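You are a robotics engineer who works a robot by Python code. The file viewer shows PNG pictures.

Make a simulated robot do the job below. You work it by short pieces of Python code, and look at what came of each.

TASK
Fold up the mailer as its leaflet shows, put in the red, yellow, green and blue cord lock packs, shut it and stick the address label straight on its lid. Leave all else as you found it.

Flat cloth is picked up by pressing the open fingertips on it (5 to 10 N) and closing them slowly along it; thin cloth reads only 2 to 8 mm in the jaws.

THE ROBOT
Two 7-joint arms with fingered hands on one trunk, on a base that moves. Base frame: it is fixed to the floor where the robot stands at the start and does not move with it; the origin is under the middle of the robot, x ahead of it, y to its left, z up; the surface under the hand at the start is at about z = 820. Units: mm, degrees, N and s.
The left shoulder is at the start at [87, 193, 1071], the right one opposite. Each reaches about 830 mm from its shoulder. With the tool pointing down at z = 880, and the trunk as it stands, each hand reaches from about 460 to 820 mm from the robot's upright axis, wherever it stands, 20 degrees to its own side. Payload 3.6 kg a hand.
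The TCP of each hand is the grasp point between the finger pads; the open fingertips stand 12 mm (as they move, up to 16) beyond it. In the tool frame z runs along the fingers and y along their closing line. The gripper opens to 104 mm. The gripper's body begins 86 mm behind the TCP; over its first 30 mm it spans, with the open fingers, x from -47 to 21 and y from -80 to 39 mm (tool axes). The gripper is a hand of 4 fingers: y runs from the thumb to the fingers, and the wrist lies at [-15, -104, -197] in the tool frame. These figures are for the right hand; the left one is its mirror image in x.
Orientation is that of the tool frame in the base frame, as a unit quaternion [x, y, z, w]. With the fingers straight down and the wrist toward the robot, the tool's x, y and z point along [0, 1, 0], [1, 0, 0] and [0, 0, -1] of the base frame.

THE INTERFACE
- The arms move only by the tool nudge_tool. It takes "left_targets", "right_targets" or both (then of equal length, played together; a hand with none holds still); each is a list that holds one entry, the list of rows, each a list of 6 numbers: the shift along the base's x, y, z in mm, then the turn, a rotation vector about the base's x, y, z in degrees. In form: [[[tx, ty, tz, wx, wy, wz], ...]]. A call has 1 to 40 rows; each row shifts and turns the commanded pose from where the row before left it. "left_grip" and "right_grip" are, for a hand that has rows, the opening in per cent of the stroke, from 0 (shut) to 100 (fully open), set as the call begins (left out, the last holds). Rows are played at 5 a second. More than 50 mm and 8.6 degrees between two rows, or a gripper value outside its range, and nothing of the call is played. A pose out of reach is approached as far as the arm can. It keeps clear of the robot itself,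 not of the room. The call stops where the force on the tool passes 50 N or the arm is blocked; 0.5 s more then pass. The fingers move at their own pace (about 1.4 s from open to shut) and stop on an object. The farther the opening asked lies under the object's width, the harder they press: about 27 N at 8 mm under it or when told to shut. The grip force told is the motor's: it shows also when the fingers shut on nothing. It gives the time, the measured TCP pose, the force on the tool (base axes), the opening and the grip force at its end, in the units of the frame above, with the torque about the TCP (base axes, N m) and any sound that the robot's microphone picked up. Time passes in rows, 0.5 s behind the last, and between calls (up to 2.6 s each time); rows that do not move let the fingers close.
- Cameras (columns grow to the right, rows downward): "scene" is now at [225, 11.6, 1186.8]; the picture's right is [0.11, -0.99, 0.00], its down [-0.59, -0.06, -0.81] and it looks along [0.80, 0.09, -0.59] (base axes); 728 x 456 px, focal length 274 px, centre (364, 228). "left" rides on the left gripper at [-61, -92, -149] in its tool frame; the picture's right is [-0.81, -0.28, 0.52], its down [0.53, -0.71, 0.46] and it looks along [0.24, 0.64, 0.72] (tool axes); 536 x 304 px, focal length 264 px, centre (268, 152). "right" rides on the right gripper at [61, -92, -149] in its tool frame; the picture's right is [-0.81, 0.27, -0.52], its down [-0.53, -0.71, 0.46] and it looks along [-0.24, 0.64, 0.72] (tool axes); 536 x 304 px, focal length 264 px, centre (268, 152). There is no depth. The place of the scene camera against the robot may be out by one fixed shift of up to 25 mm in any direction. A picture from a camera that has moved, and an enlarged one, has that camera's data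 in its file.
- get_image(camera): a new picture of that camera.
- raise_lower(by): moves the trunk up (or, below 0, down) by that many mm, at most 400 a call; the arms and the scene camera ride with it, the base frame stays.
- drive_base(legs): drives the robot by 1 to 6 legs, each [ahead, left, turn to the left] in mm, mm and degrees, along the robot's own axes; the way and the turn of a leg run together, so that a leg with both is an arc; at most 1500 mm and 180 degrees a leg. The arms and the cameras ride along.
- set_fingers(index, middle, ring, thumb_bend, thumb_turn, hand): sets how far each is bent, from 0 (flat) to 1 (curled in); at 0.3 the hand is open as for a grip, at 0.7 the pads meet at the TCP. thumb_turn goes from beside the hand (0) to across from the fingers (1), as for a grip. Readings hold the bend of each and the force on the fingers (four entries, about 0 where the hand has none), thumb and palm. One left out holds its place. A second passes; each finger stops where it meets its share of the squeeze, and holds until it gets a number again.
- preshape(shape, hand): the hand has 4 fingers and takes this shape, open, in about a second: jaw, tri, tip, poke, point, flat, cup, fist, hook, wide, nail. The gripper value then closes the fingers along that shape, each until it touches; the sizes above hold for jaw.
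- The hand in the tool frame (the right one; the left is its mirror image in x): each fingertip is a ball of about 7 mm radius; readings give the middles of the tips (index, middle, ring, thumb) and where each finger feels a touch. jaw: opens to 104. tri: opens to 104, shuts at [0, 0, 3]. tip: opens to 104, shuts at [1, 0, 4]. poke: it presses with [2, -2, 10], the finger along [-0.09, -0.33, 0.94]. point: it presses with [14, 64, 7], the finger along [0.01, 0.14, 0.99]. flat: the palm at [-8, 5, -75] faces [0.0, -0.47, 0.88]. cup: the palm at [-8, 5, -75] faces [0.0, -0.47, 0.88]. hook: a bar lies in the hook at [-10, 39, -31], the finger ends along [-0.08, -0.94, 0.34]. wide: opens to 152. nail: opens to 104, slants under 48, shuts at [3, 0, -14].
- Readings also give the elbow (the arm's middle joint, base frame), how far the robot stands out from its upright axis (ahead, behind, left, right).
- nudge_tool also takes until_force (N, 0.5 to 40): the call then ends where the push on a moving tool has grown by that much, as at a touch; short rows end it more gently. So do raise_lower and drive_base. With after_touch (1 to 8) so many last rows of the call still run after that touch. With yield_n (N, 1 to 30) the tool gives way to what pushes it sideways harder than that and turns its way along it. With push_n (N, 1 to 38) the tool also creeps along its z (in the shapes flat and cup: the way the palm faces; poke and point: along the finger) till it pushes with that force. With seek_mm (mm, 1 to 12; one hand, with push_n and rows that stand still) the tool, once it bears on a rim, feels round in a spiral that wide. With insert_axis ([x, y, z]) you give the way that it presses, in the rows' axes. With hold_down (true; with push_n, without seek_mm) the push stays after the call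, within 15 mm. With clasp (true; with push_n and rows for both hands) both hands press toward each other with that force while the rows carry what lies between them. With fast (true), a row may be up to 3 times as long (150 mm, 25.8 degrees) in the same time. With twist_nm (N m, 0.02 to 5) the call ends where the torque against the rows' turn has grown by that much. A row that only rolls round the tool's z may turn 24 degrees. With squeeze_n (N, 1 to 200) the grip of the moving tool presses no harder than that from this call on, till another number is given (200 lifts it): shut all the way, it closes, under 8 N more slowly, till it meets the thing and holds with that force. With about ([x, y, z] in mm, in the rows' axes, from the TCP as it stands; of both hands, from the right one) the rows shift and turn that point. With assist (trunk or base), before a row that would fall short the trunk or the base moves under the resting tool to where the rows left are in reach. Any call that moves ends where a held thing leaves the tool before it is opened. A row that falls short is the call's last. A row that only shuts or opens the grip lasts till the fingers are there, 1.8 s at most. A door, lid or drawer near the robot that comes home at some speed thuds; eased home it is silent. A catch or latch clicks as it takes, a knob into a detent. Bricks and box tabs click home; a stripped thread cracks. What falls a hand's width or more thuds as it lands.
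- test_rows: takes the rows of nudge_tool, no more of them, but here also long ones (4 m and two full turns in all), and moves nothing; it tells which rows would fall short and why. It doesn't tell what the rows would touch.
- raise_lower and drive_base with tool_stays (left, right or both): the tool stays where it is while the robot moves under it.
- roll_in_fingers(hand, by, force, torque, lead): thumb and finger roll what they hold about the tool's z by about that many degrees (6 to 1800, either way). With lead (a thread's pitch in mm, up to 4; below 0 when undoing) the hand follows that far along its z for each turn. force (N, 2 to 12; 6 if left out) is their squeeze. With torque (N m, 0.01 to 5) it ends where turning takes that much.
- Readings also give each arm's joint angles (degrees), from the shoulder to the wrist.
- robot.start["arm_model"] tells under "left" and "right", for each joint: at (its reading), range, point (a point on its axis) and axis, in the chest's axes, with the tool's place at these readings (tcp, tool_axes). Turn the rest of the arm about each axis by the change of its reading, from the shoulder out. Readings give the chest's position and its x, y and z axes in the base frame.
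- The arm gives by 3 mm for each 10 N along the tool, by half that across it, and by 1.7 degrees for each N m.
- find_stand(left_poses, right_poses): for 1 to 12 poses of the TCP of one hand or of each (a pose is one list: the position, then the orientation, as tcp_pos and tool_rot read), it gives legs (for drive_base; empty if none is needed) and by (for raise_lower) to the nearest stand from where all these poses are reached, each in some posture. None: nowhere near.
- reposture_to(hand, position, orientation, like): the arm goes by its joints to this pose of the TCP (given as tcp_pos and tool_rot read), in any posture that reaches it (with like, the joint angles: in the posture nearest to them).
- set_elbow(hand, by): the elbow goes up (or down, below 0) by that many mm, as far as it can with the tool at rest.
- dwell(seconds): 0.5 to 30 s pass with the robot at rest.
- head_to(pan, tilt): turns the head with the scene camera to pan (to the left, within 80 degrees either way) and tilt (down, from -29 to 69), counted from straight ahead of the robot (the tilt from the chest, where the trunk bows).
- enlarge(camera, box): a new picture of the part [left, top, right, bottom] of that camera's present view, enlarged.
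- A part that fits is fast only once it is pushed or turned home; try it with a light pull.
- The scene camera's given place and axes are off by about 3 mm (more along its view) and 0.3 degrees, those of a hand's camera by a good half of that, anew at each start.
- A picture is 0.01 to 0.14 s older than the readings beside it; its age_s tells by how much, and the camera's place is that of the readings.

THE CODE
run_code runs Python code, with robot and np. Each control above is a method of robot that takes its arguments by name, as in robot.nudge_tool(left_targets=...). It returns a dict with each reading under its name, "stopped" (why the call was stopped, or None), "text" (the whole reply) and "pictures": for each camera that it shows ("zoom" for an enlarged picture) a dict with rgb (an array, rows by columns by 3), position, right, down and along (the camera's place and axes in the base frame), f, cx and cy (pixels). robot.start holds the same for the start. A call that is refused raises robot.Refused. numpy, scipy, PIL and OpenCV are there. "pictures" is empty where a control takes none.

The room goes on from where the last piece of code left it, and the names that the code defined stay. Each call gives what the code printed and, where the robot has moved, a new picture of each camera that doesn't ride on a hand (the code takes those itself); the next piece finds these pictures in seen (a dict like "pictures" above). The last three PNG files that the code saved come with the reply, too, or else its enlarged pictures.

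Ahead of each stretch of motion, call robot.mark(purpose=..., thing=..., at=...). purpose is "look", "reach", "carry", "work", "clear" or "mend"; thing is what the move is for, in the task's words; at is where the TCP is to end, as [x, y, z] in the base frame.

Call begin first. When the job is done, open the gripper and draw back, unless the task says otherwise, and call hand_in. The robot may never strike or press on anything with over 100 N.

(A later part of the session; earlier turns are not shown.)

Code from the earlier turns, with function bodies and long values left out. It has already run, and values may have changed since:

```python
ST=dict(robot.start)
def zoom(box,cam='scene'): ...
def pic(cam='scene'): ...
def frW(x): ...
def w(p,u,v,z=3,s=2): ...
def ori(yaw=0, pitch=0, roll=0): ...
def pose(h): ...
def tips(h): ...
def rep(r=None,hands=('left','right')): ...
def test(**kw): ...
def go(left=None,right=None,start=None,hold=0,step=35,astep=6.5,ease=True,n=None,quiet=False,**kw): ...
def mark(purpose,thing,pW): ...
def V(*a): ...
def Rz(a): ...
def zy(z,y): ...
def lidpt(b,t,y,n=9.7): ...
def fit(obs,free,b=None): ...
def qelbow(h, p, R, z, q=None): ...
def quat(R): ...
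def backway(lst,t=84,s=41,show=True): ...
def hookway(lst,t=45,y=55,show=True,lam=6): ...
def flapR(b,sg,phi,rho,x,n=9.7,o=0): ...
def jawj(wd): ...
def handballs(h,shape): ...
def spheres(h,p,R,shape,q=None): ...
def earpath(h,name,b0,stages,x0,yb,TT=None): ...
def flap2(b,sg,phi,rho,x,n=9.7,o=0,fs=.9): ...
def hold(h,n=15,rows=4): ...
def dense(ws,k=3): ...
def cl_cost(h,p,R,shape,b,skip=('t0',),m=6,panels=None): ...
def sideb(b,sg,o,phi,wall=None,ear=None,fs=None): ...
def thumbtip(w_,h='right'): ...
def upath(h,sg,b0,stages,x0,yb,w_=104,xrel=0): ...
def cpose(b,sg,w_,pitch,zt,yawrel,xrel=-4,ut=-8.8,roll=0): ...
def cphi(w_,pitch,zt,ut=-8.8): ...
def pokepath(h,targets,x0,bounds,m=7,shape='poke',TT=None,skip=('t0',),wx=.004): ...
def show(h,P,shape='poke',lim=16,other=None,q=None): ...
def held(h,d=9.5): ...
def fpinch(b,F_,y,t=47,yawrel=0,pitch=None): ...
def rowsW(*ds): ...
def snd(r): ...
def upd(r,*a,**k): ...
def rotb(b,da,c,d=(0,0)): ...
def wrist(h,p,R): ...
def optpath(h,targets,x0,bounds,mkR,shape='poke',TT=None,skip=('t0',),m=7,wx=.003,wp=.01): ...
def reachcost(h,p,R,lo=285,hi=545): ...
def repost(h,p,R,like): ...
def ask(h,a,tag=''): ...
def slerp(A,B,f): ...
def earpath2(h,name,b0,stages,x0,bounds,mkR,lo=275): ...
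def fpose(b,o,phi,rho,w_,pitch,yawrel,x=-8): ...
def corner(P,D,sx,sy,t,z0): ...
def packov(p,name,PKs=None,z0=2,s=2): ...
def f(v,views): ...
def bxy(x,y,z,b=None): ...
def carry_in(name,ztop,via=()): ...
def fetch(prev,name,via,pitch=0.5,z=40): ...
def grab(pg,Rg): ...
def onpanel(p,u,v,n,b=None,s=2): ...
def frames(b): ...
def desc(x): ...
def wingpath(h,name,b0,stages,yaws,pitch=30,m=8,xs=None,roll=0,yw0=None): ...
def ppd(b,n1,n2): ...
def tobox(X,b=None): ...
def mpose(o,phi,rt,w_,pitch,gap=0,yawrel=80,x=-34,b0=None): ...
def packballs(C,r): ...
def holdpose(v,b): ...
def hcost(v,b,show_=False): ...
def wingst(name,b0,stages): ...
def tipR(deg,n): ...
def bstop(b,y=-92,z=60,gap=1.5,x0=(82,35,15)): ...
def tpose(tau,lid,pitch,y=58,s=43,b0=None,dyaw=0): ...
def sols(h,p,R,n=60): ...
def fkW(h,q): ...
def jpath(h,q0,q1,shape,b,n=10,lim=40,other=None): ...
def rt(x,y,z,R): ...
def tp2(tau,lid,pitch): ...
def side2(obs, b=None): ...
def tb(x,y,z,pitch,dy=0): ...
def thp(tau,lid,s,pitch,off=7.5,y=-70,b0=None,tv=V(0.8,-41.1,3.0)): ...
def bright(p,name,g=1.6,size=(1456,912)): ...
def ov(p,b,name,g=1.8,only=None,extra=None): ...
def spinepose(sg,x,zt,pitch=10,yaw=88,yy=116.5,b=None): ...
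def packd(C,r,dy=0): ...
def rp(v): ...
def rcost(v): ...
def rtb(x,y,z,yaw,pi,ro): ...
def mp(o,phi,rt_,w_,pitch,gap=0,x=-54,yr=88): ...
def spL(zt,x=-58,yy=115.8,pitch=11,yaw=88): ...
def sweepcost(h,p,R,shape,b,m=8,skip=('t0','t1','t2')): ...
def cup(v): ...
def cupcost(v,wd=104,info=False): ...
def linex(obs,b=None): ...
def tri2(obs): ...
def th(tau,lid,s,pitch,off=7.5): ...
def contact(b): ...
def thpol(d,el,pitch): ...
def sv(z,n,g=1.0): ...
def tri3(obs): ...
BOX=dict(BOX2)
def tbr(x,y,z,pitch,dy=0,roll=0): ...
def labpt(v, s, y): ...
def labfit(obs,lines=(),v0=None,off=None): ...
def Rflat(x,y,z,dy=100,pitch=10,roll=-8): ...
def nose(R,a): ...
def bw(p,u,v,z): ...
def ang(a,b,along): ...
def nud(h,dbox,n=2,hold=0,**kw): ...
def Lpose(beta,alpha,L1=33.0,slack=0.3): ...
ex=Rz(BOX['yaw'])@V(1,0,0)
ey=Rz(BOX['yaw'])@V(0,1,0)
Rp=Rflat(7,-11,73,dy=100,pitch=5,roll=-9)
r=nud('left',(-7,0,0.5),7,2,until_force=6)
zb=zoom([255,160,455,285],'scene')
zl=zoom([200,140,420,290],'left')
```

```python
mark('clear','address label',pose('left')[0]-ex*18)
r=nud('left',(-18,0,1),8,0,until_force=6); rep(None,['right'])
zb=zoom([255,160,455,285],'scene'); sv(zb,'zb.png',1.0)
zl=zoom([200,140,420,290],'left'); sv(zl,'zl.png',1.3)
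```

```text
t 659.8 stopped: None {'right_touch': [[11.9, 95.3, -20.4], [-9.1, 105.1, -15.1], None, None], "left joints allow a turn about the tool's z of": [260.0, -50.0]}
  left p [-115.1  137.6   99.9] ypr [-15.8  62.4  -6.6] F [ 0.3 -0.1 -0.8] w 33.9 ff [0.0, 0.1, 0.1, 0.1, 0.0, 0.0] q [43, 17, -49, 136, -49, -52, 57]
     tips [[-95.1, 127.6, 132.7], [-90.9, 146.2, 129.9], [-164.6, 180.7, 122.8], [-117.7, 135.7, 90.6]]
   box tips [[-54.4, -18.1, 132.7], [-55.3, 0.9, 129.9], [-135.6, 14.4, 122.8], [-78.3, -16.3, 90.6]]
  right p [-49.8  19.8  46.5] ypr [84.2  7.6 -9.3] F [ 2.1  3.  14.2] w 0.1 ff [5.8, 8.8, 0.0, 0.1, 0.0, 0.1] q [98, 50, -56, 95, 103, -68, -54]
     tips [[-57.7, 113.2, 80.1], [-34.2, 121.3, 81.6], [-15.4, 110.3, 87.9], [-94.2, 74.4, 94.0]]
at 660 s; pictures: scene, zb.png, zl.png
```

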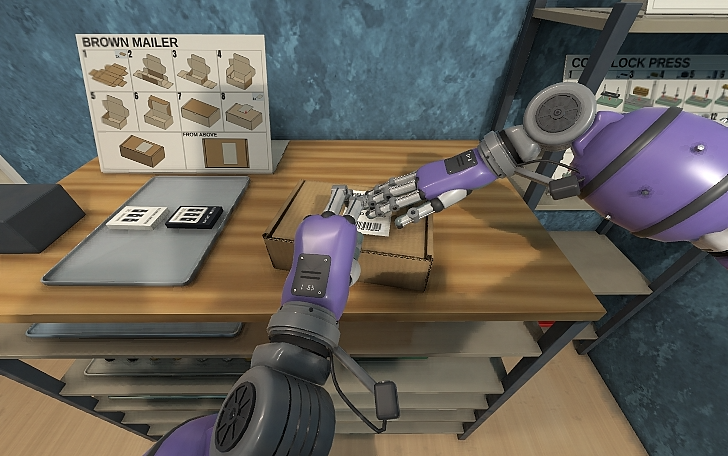

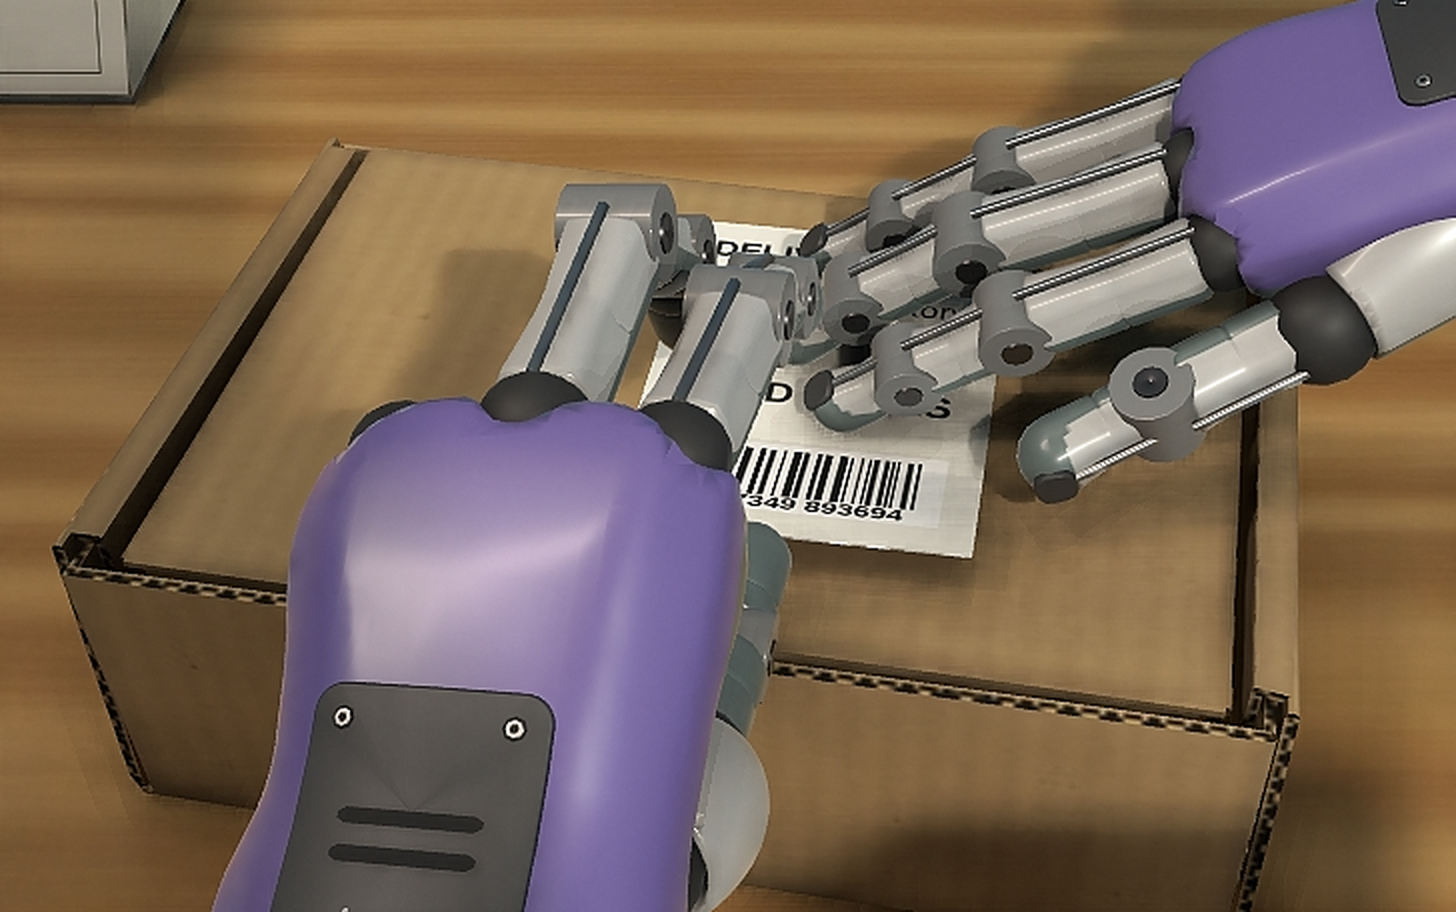

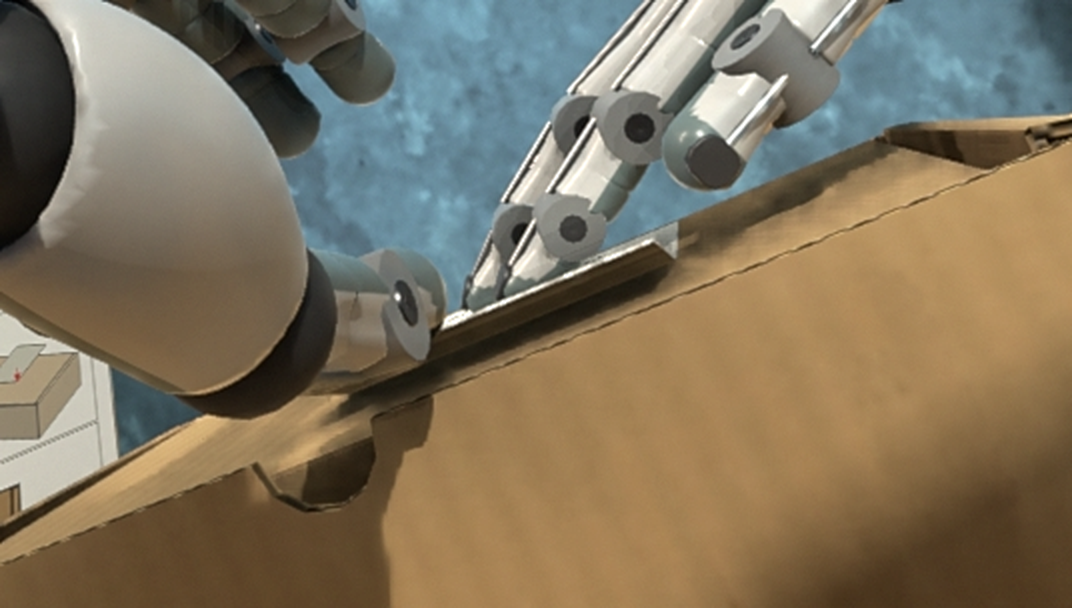

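```python
pl_,Rl=pose('left'); pR,RR=pose('right')
Lw=[(pl_-ex*4+ey*40+V(0,0,28),ori(-14,68,-4)),(V(-100,290,135),ori(-10,74,-1)),(V(-85,420,140),ori(-6,76,0))]
Rw=[(pR-ex*6+V(0,0,3),RR),(pR-ex*39+V(0,0,2),RR)]
test(left=Lw,right=Rw)
mark('work','address label',Rw[-1][0])
r=go(left=Lw,right=Rw,n=14,hold=1); print([np.round(tobox(t),1).tolist() for t in tips('right')])
zb=zoom([255,160,455,285],'scene'); sv(zb,'zb.png',1.0)
pr=pic('right'); sv(pr,'r.png',1.1)
```

```text
every row is in reach
left fingertips at the last pose, as now bent (base frame): [[416.0, -173.0, 998.0], [420.0, -154.0, 996.0], [350.0, -121.0, 971.0], [404.0, -162.0, 951.0]]
right fingertips at the last pose, as now bent (base frame): [[347.0, -455.0, 888.0], [372.0, -451.0, 888.0], [389.0, -464.0, 895.0], [306.0, -487.0, 903.0]]
t 663.1 stopped: None {'right_touch': [[13.1, 97.0, -20.1], [-9.4, 105.5, -15.1], None, None], "left joints allow a turn about the tool's z of": [70.0, -70.0], "right joints allow a turn about the tool's z of": [180.0, -150.0]}
  left p [-85.7 420.7 139. ] ypr [-6.2 75.9 -0.4] F [-0.1  0.3  0.5] w 34.6 ff [0.0, 0.0, 0.0, 0.1, 0.1, 0.0] q [15, 45, 3, 135, -67, -24, 105]
     tips [[-72.8, 413.7, 176.6], [-71.0, 430.1, 176.7], [-146.3, 452.7, 150.2], [-85.5, 419.2, 129.3]]
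  right p [-84.9  25.9  45.8] ypr [83.2  7.4 -9.2] F [ 5.  -1.3 12.4] w 96.0 ff [2.9, 10.0, 0.0, 0.0, 0.0, 0.0] q [95, 55, -55, 105, 101, -65, -47]
     tips [[-90.3, 119.9, 80.9], [-67.6, 128.3, 81.0], [-48.7, 115.9, 86.9], [-128.2, 81.5, 93.3]]
[[-47.8, -24.2, 80.9], [-28.1, -10.1, 81.0], [-6.6, -16.9, 86.9], [-73.9, -71.4, 93.3]]
at 663 s; pictures: scene, zb.png, r.png
```

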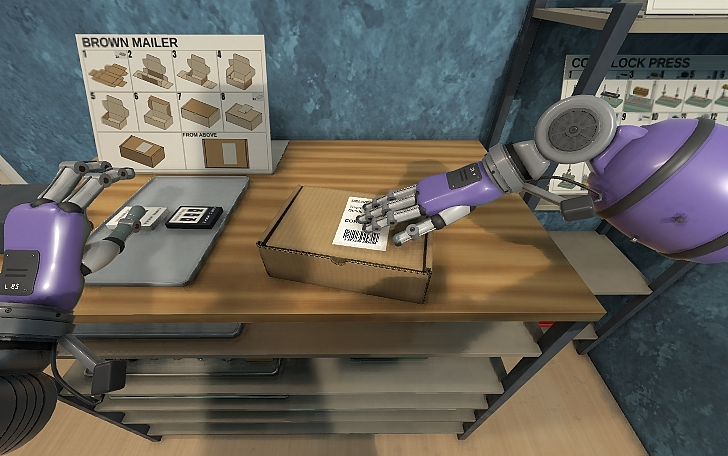

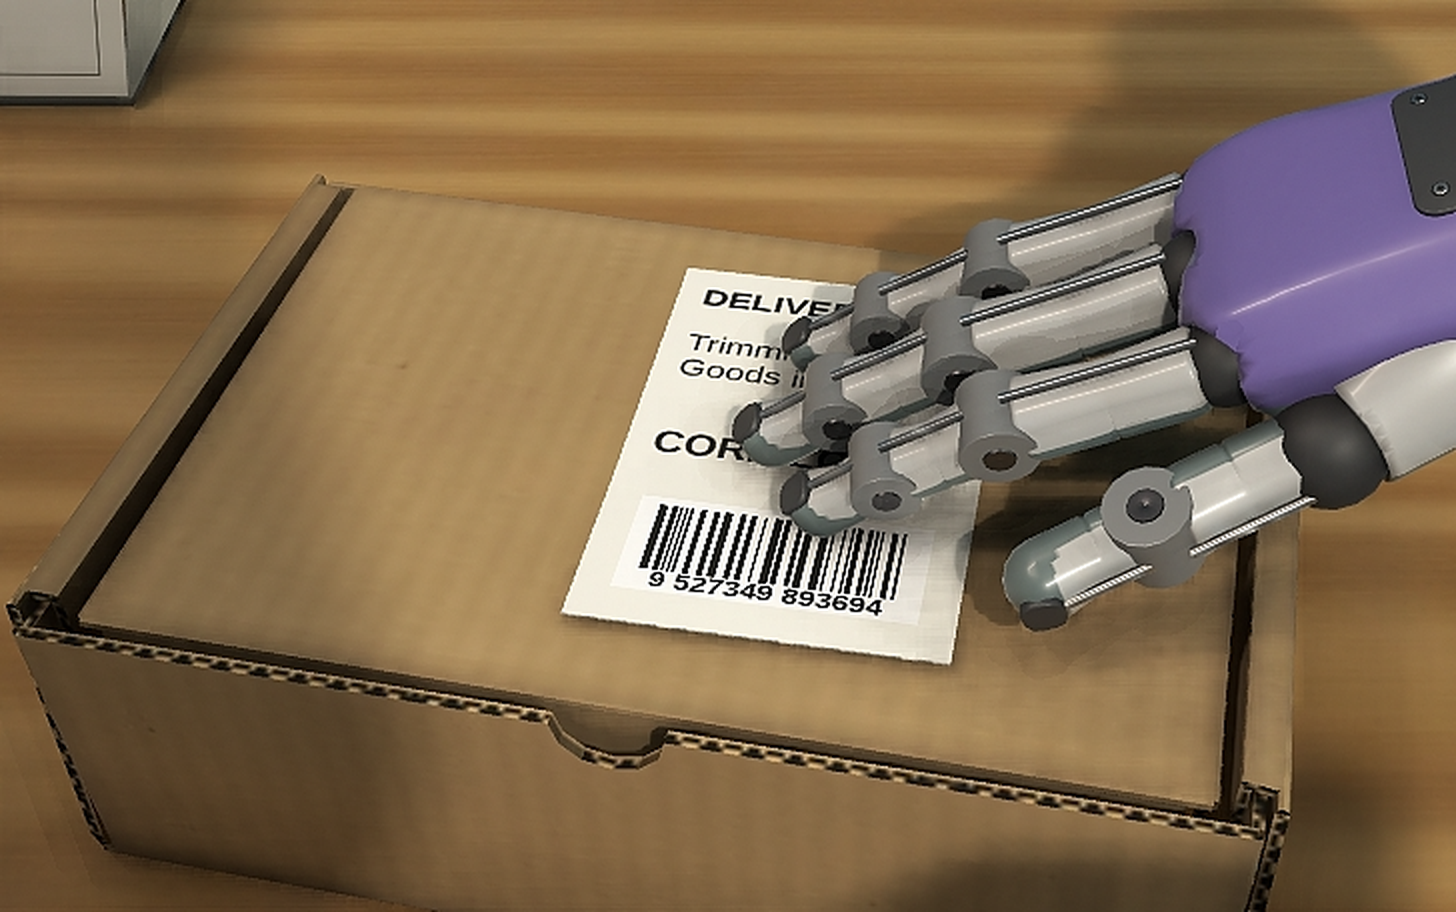

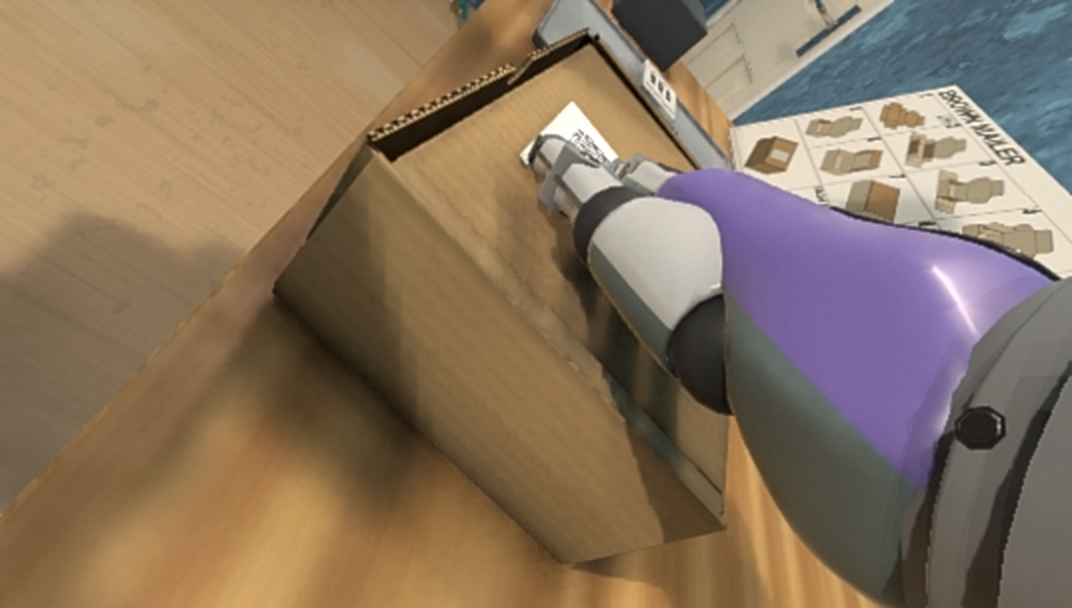

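```python
print('outer',[np.round(bw(zb,u,v,79),1).tolist() for u,v in((320,177),(8,606),(1290,812))],'lid',[np.round(bw(zb,u,v,z),1).tolist() for u,v,z in((353,187,78),(880,251,78),(78,620,75),(1217,808,75))])
print('label',[np.round(bw(zb,u,v,z),1).tolist() for u,v,z in((687,268,77.5),(561,613,76),(951,664,76))])
print('W front corners',np.round(w(zb,1290,812,79)),np.round(w(zb,8,606,79)))
```

```text
outer [[52.1, 119.3, 79.0], [-102.5, 124.3, 79.0], [-107.7, -119.8, 79.0]] lid [[50.8, 110.3, 78.0], [48.0, -22.9, 78.0], [-100.0, 112.0, 75.0], [-105.8, -107.7, 75.0]]
label [[33.3, 21.0, 77.5], [-81.5, 19.6, 76.0], [-80.8, -56.8, 76.0]]
W front corners [-174.   44.   79.] [-103.  278.   79.]
at 663 s; pictures: none, as the robot has not moved
```

```python
Rw=[Rflat(-29,-11,90,dy=100,pitch=5,roll=-9),Rflat(-50,-13,90,dy=100,pitch=5,roll=-10),Rflat(-51,-13,82,dy=100,pitch=5,roll=-10)]
mark('work','address label',Rflat(-51,-13,69,dy=100,pitch=5,roll=-10)[0])
r=go(right=Rw,n=7)
r=nud('right',(0,0,-13),5,4); print(ST['right_bend'])
zb=zoom([245,165,455,297],'scene'); sv(zb,'zb.png',1.0)
```

```text
t 664.9 stopped: None {'right_touch': [[12.6, 97.2, -20.3], [-10.7, 106.1, -14.8], None, None], "right joints allow a turn about the tool's z of": [170.0, -160.0]}
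  right p [-105.8   26.1   49.2] ypr [ 84.7   5.1 -10. ] F [ 1.6 -4.4 12.4] w 0.0 ff [1.8, 11.2, 0.0, 0.0, 0.0, 0.1] q [97, 58, -57, 111, 100, -65, -44]
     tips [[-114.2, 122.1, 80.9], [-89.8, 130.5, 80.1], [-71.9, 118.4, 86.8], [-150.7, 82.7, 93.9]]
t 667.2 stopped: None {'left_mean force': [-0.13, -0.06, 0.17], 'right_mean force': [1.71, -5.88, 23.0], 'right_touch': [[12.8, 96.9, -22.0], [-10.4, 107.1, -17.0], None, None], "right joints allow a turn about the tool's z of": [170.0, -160.0]}
  right p [-106.7   29.8   44.9] ypr [ 84.1   7.4 -10.3] F [ 2.3 -1.9 23.7] w 0.0 ff [9.4, 14.8, 0.1, 0.0, 0.0, 0.0] q [95, 58, -57, 111, 101, -62, -46]
     tips [[-115.7, 123.4, 80.1], [-92.6, 132.9, 81.4], [-72.8, 120.5, 86.4], [-151.8, 84.8, 91.4]]
   box tips [[-73.1, -27.7, 80.1], [-53.4, -12.3, 81.4], [-31.0, -19.0, 86.4], [-97.5, -74.6, 91.4]]
[0.0, 0.0, 0.0, 0.7, 0.0]
at 667 s; pictures: scene, zb.png
```

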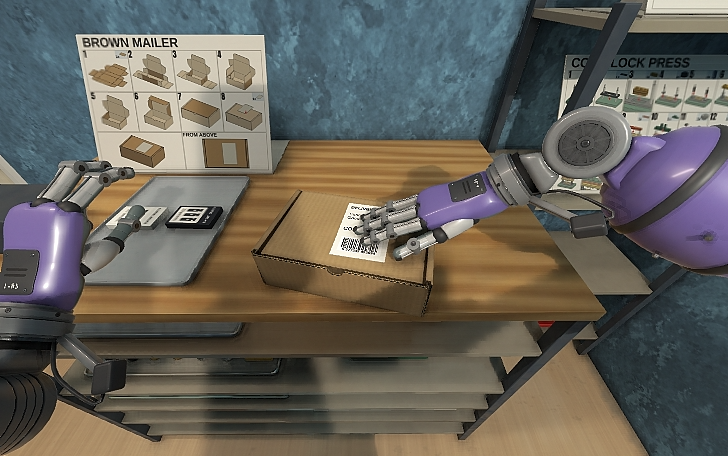

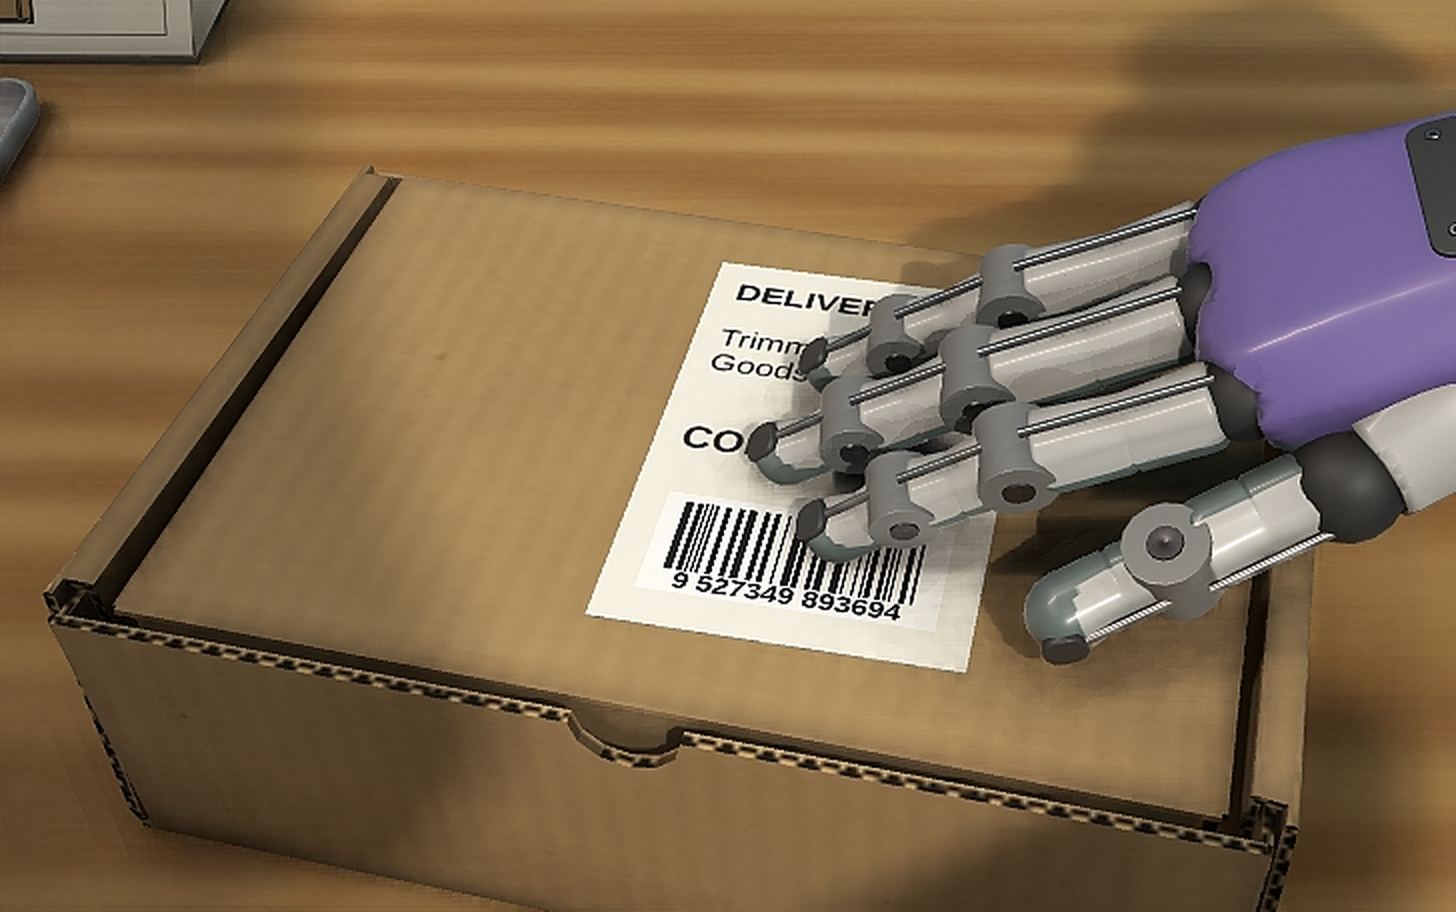

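```python
print('label',[np.round(bw(zb,u,v,z),1).tolist() for u,v,z in((723,262,77.5),(585,614,75.5),(966,673,75.5))])
def rel(h,steps,**kw):
    rows=[]
    for dbox,n in steps:
        d=frW(Rz(BOX['yaw'])@V(*dbox))-frW(V(0,0,0)); rows+=[[*map(float,d/n),0.,0.,0.]]*n
    r=upd(robot.nudge_tool(**{h+'_targets':[rows]},**kw)); rep(r,[h]); print('   box tips',[np.round(tobox(t),1).tolist() for t in tips(h)]); return r
mark('work','address label',pose('right')[0]-ex*14)
r=rel('right',[((0,0,36),4),((0,0,0),1),((-14,3,0),2),((0,0,0),1)])
zb=zoom([245,165,455,297],'scene'); sv(zb,'zb.png',1.0)
pr=pic('right'); sv(pr,'r.png',1.1)
```

```text
label [[15.1, 16.8, 77.5], [-100.7, 18.0, 75.5], [-101.9, -58.2, 75.5]]
t 669.3 stopped: None {"right joints allow a turn about the tool's z of": [170.0, -160.0]}
  right p [-124.2   36.1   61.9] ypr [86.1  2.4 -9.6] F [-0.6 -0.3 -0.2] w 96.2 ff [0.0, 0.0, 0.1, 0.0, 0.0, 0.1] q [99, 57, -57, 115, 98, -69, -39]
     tips [[-133.5, 132.2, 87.0], [-111.3, 136.6, 82.3], [-91.4, 130.6, 94.8], [-169.5, 94.0, 104.5]]
   box tips [[-92.6, -23.9, 87.0], [-72.4, -13.8, 82.3], [-51.7, -14.2, 94.8], [-117.1, -70.4, 104.5]]
at 669 s; pictures: scene, zb.png, r.png
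```

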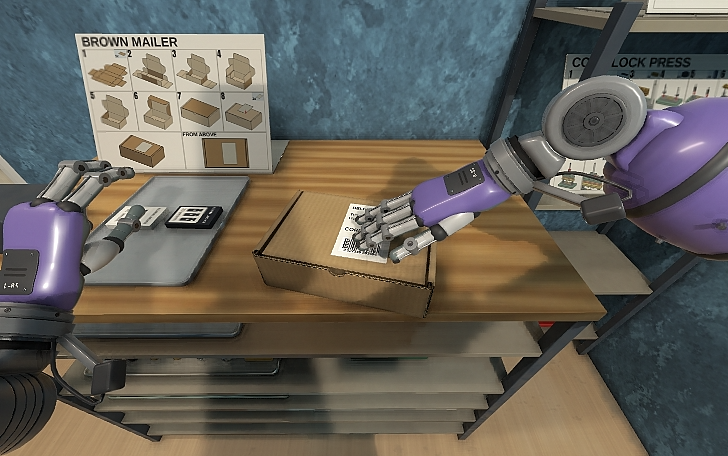

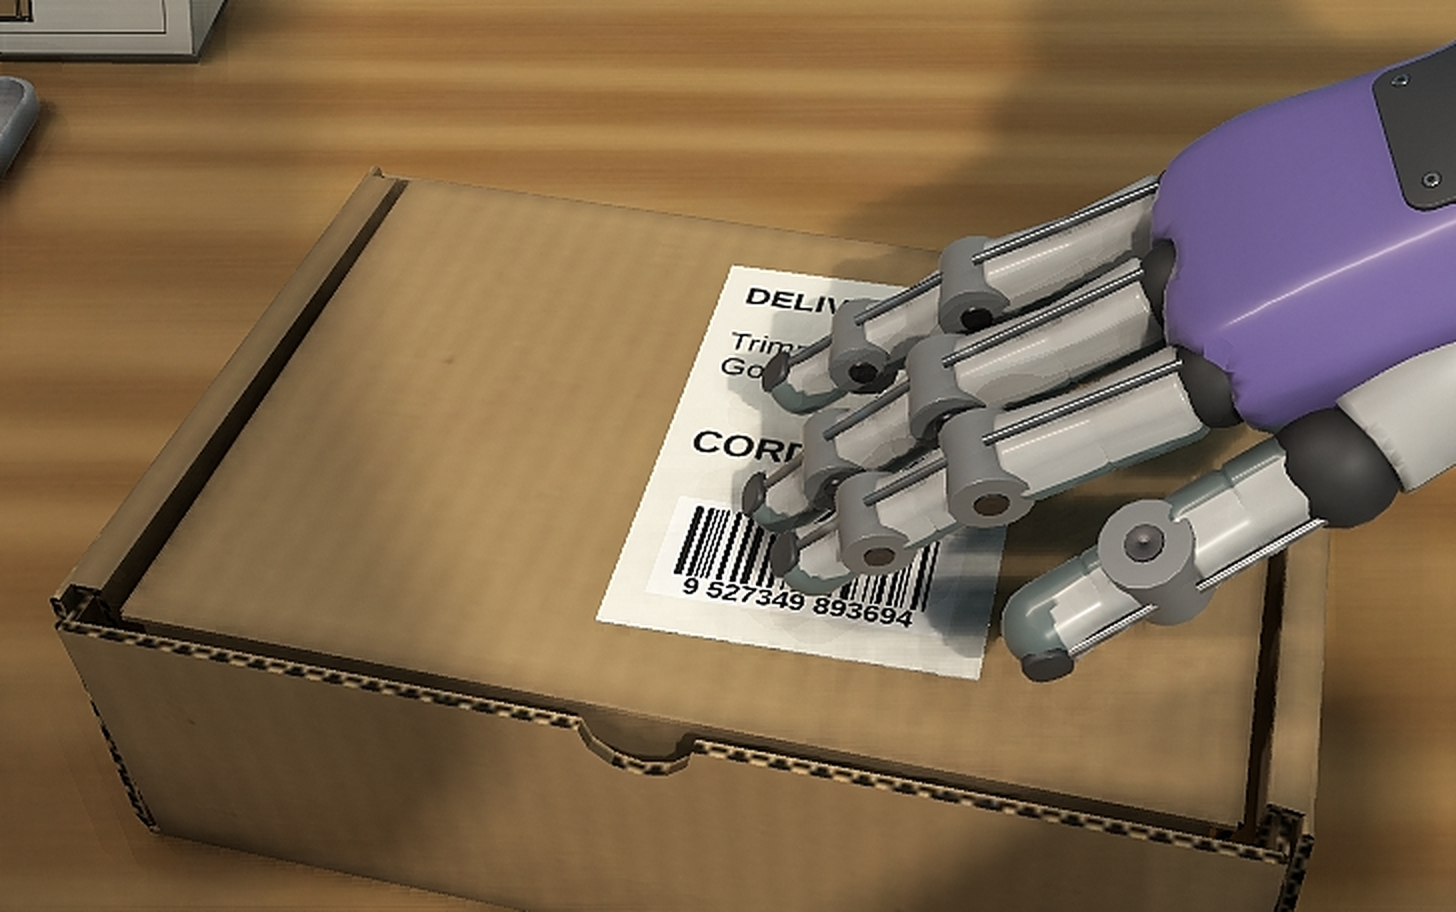

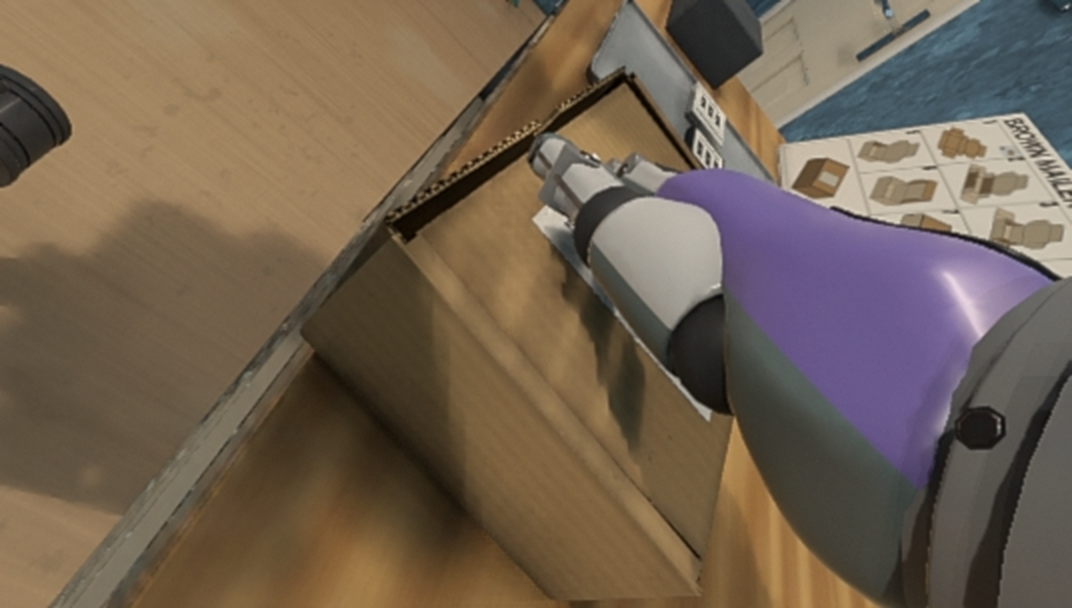

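```python
mark('work','address label',pose('right')[0]+V(0,0,-14))
r=rel('right',[((1,-1,-22),5),((0,0,0),4)])
mark('work','address label',pose('right')[0]+ex*62)
r=rel('right',[((4,0,0),1),((54,-2,1),8),((4,0,0),1)])
zb=zoom([245,155,455,287],'scene'); sv(zb,'zb.png',1.0)
```

```text
t 671.6 stopped: None {'left_mean force': [0.16, 0.02, 0.15], 'right_mean force': [-0.83, -1.7, 9.53], 'right_touch': [[12.4, 97.8, -20.9], [-10.0, 108.0, -17.2], None, None], "right joints allow a turn about the tool's z of": [170.0, -160.0]}
  right p [-122.1   33.9   47.2] ypr [85.7  4.5 -9.9] F [-1.4 -0.7 10.1] w 0.0 ff [5.0, 5.3, 0.0, 0.1, 0.0, 0.0] q [96, 58, -56, 114, 98, -65, -42]
     tips [[-132.2, 129.5, 78.2], [-109.2, 139.1, 78.5], [-89.5, 127.1, 83.8], [-167.7, 90.3, 91.5]]
   box tips [[-90.7, -26.2, 78.2], [-71.0, -10.8, 78.5], [-48.9, -17.0, 83.8], [-114.4, -73.5, 91.5]]
t 674.1 stopped: None {'right_touch': [[11.9, 94.8, -18.6], [-10.5, 106.9, -14.9], None, None], "right joints allow a turn about the tool's z of": [190.0, -140.0]}
  right p [-64.4  19.5  51.4] ypr [86.5  4.4 -9.9] F [-3.9  1.4  9.8] w 95.7 ff [2.7, 7.7, 0.0, 0.0, 0.0, 0.0] q [100, 52, -57, 99, 101, -70, -52]
     tips [[-75.2, 113.2, 79.7], [-52.6, 123.7, 79.3], [-33.2, 113.2, 87.9], [-110.9, 75.2, 95.6]]
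   box tips [[-31.3, -26.6, 79.7], [-12.4, -10.4, 79.3], [9.1, -15.4, 87.9], [-55.5, -72.8, 95.6]]
at 674 s; pictures: scene, zb.png
```

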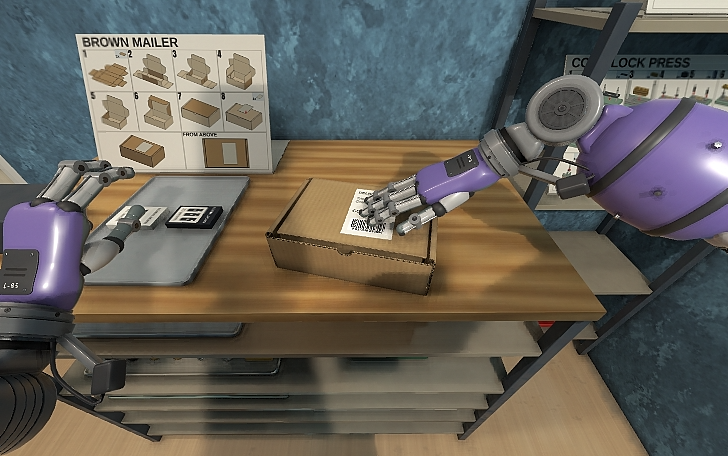

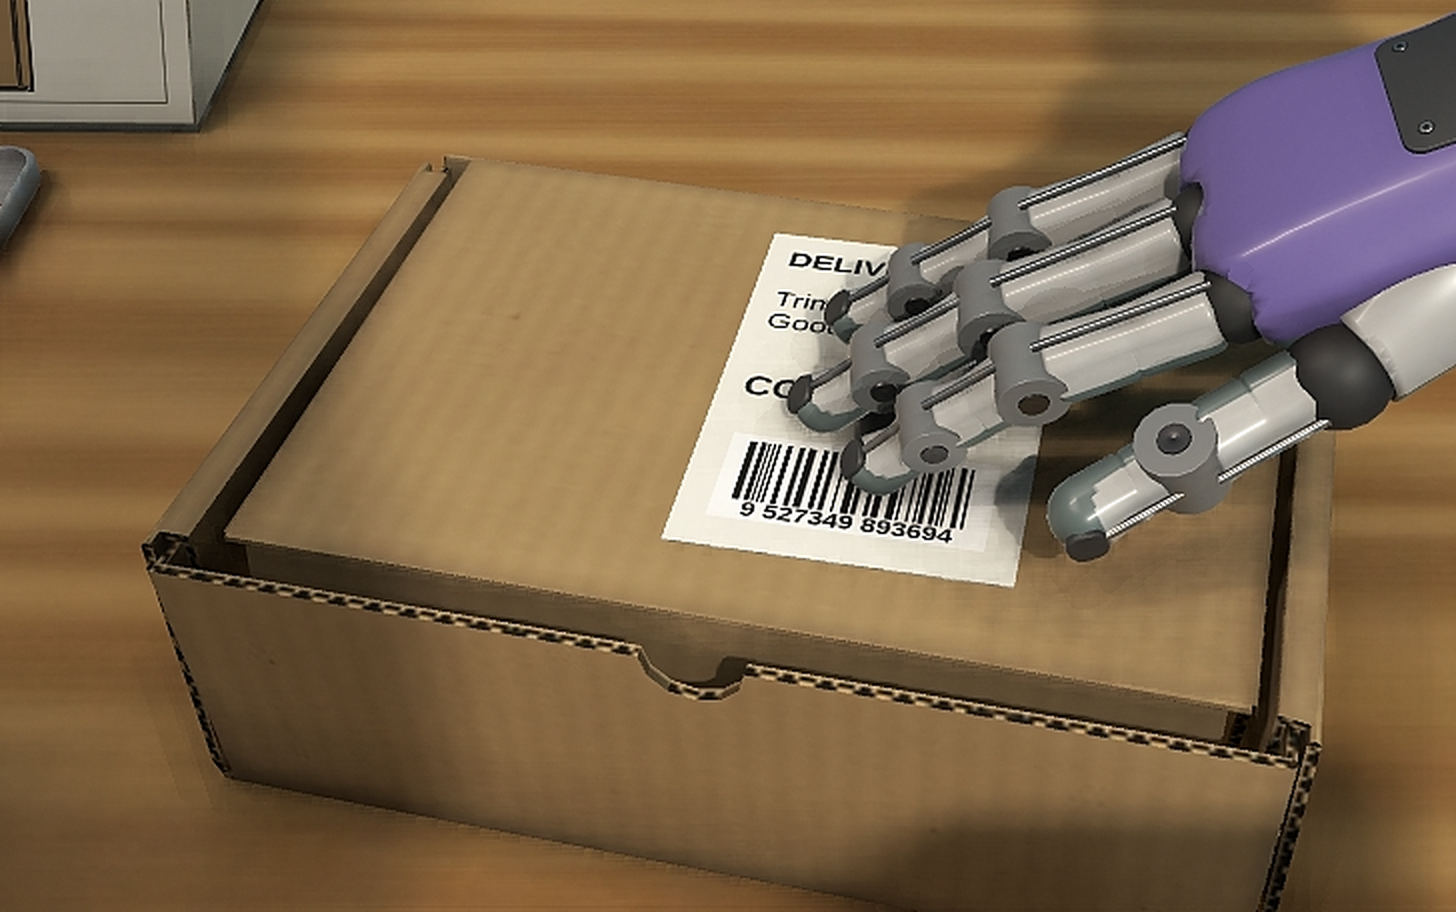

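```python
mark('work','mailer lid',pose('right')[0]-ex*13)
r=rel('right',[((-13,0,0),6),((0,0,0),1)])
zb=zoom([245,155,455,287],'scene'); sv(zb,'zb.png',1.0)
```

```text
t 676.0 stopped: None {'right_touch': [[12.5, 94.7, -17.9], [-13.0, 104.9, -12.8], None, None], "right joints allow a turn about the tool's z of": [180.0, -150.0]}
  right p [-73.1  19.3  51.6] ypr [ 84.5   5.  -10. ] F [ 4.1  1.8 13.4] w 0.0 ff [4.7, 8.4, 0.0, 0.1, 0.1, 0.1] q [99, 54, -57, 102, 100, -68, -48]
     tips [[-81.0, 112.5, 80.5], [-55.3, 121.4, 79.9], [-38.8, 111.6, 89.1], [-117.8, 76.2, 96.2]]
   box tips [[-36.7, -28.8, 80.5], [-14.4, -13.3, 79.9], [4.1, -18.4, 89.1], [-62.4, -73.7, 96.2]]
at 676 s; pictures: scene, zb.png
```

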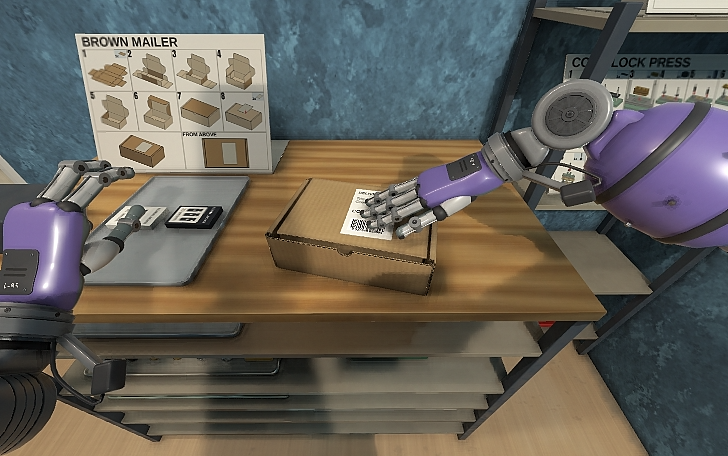

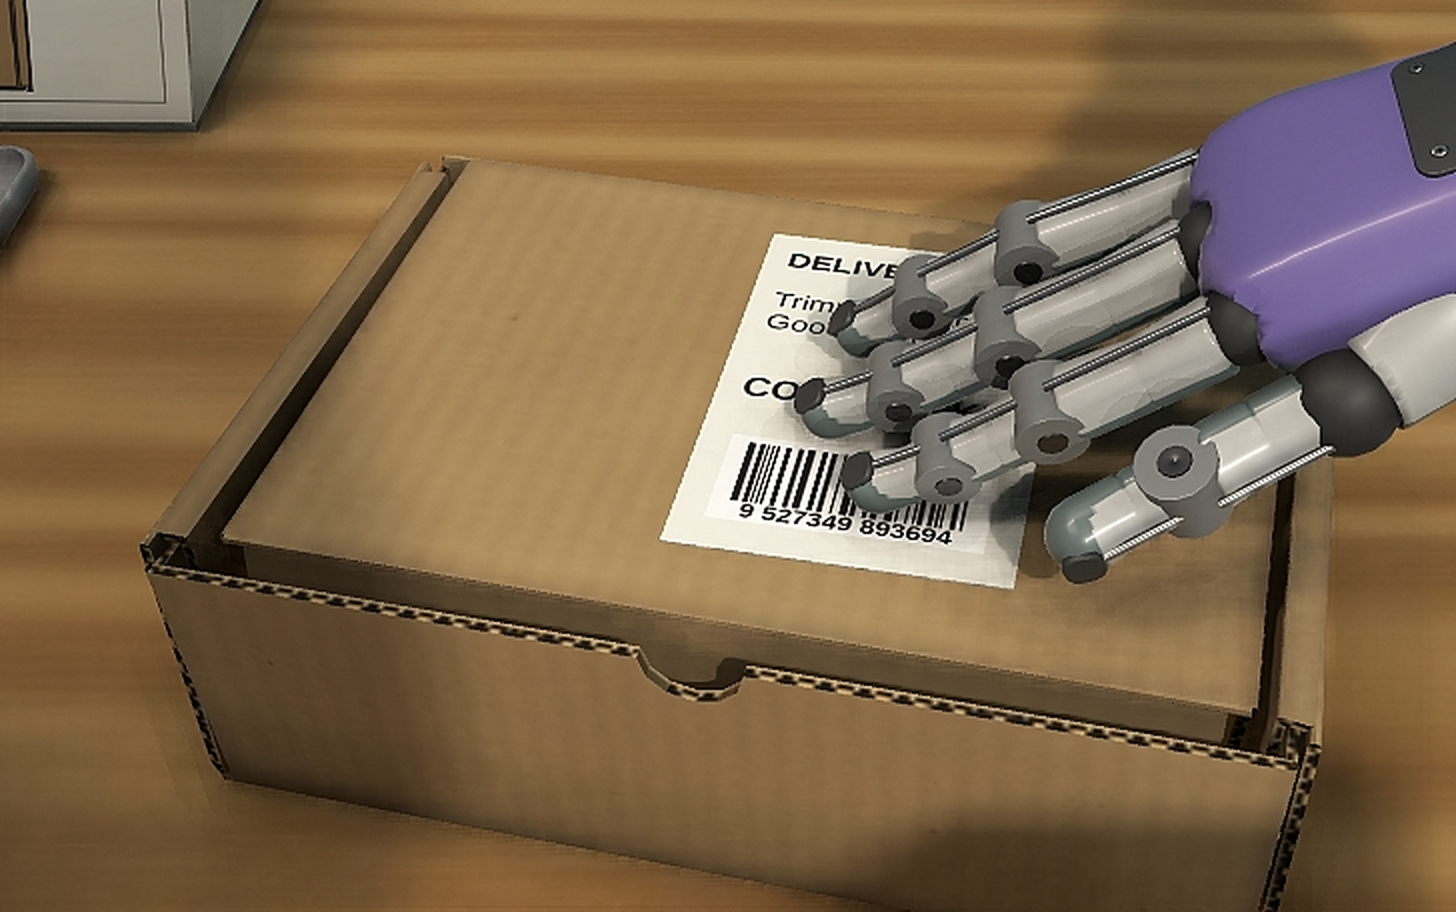

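```python
mark('work','mailer lid',pose('right')[0]-ex*12)
r=rel('right',[((-12,0,0),5),((0,0,0),1)])
zb=zoom([245,155,455,287],'scene'); sv(zb,'zb.png',1.0)
```

```text
t 677.7 stopped: None {'right_touch': [[10.8, 95.8, -20.4], [-8.3, 105.7, -17.3], None, None], "right joints allow a turn about the tool's z of": [180.0, -150.0]}
  right p [-84.8  22.7  49.8] ypr [ 85.2   4.5 -10. ] F [ 1.6 -2.  11. ] w 95.8 ff [2.2, 7.9, 0.0, 0.0, 0.1, 0.0] q [98, 55, -57, 105, 100, -68, -47]
     tips [[-92.7, 118.7, 81.3], [-73.2, 127.8, 80.6], [-51.5, 115.7, 86.4], [-130.1, 79.5, 94.0]]
   box tips [[-49.6, -26.0, 81.3], [-33.4, -12.0, 80.6], [-9.2, -17.8, 86.4], [-75.2, -73.8, 94.0]]
at 678 s; pictures: scene, zb.png
```

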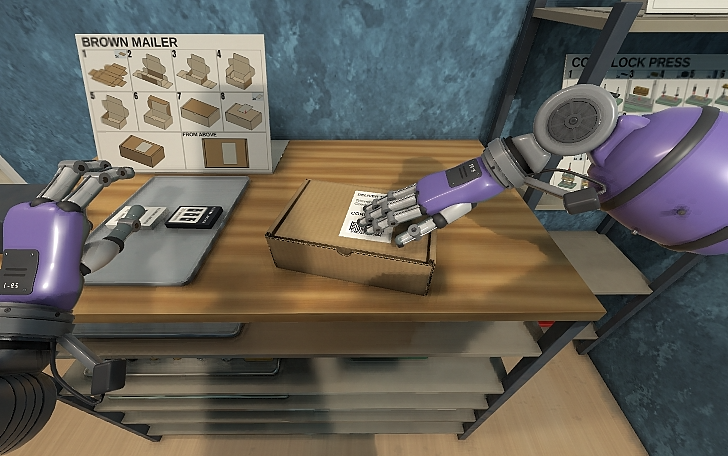

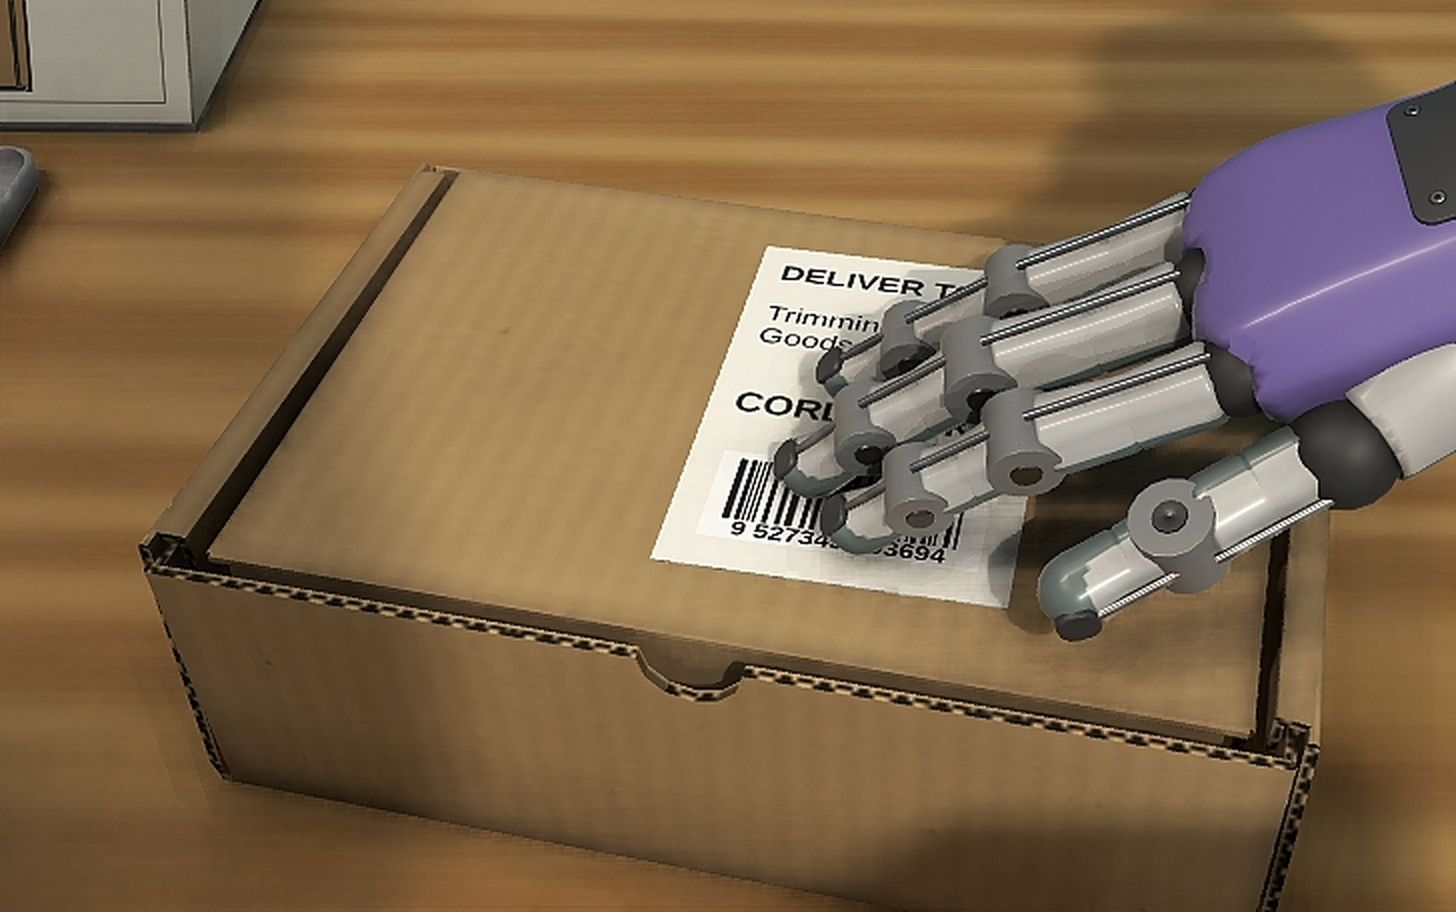

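```python
mark('work','mailer lid',pose('right')[0]-ex*7)
r=rel('right',[((-7,0,0),3),((0,0,0),1)])
mark('clear','mailer',pose('right')[0]-ex*15-ey*75+V(0,0,125))
r=rel('right',[((0,2,12),2),((0,2,28),2),((-3,-10,30),1),((-10,-56,48),2),((-2,-13,7),1)])
zb=zoom([245,155,455,287],'scene'); sv(zb,'zb.png',1.0)
pr=pic('right'); sv(pr,'r.png',1.1)
```

```text
t 679.0 stopped: None {'right_touch': [[12.6, 96.2, -20.2], [-11.2, 106.5, -15.1], None, None], "right joints allow a turn about the tool's z of": [180.0, -150.0]}
  right p [-91.7  22.4  50.4] ypr [ 85.    4.6 -10. ] F [ 2.9 -0.9  9.9] w 95.8 ff [2.1, 7.8, 0.1, 0.1, 0.0, 0.0] q [98, 56, -57, 107, 100, -67, -46]
     tips [[-100.7, 117.3, 80.9], [-75.4, 125.6, 79.2], [-58.1, 115.2, 87.2], [-136.8, 79.3, 94.7]]
   box tips [[-57.0, -29.5, 80.9], [-34.9, -14.8, 79.2], [-15.4, -20.1, 87.2], [-81.6, -75.8, 94.7]]
t 681.1 stopped: None {"right joints allow a turn about the tool's z of": [200.0, -140.0]}
  right p [-129.1  -43.1  168.6] ypr [86.   2.5 -9.6] F [-0.7 -0.2  0.2] w 95.8 ff [0.0, 0.0, 0.1, 0.0, 0.0, 0.0] q [109, 64, -48, 107, 113, -84, -45]
     tips [[-139.1, 52.9, 194.9], [-115.4, 60.6, 194.0], [-96.3, 51.3, 201.8], [-174.5, 14.7, 211.3]]
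   box tips [[-76.8, -101.8, 194.9], [-56.0, -88.1, 194.0], [-35.0, -91.9, 201.8], [-100.6, -148.1, 211.3]]
at 681 s; pictures: scene, zb.png, r.png
```

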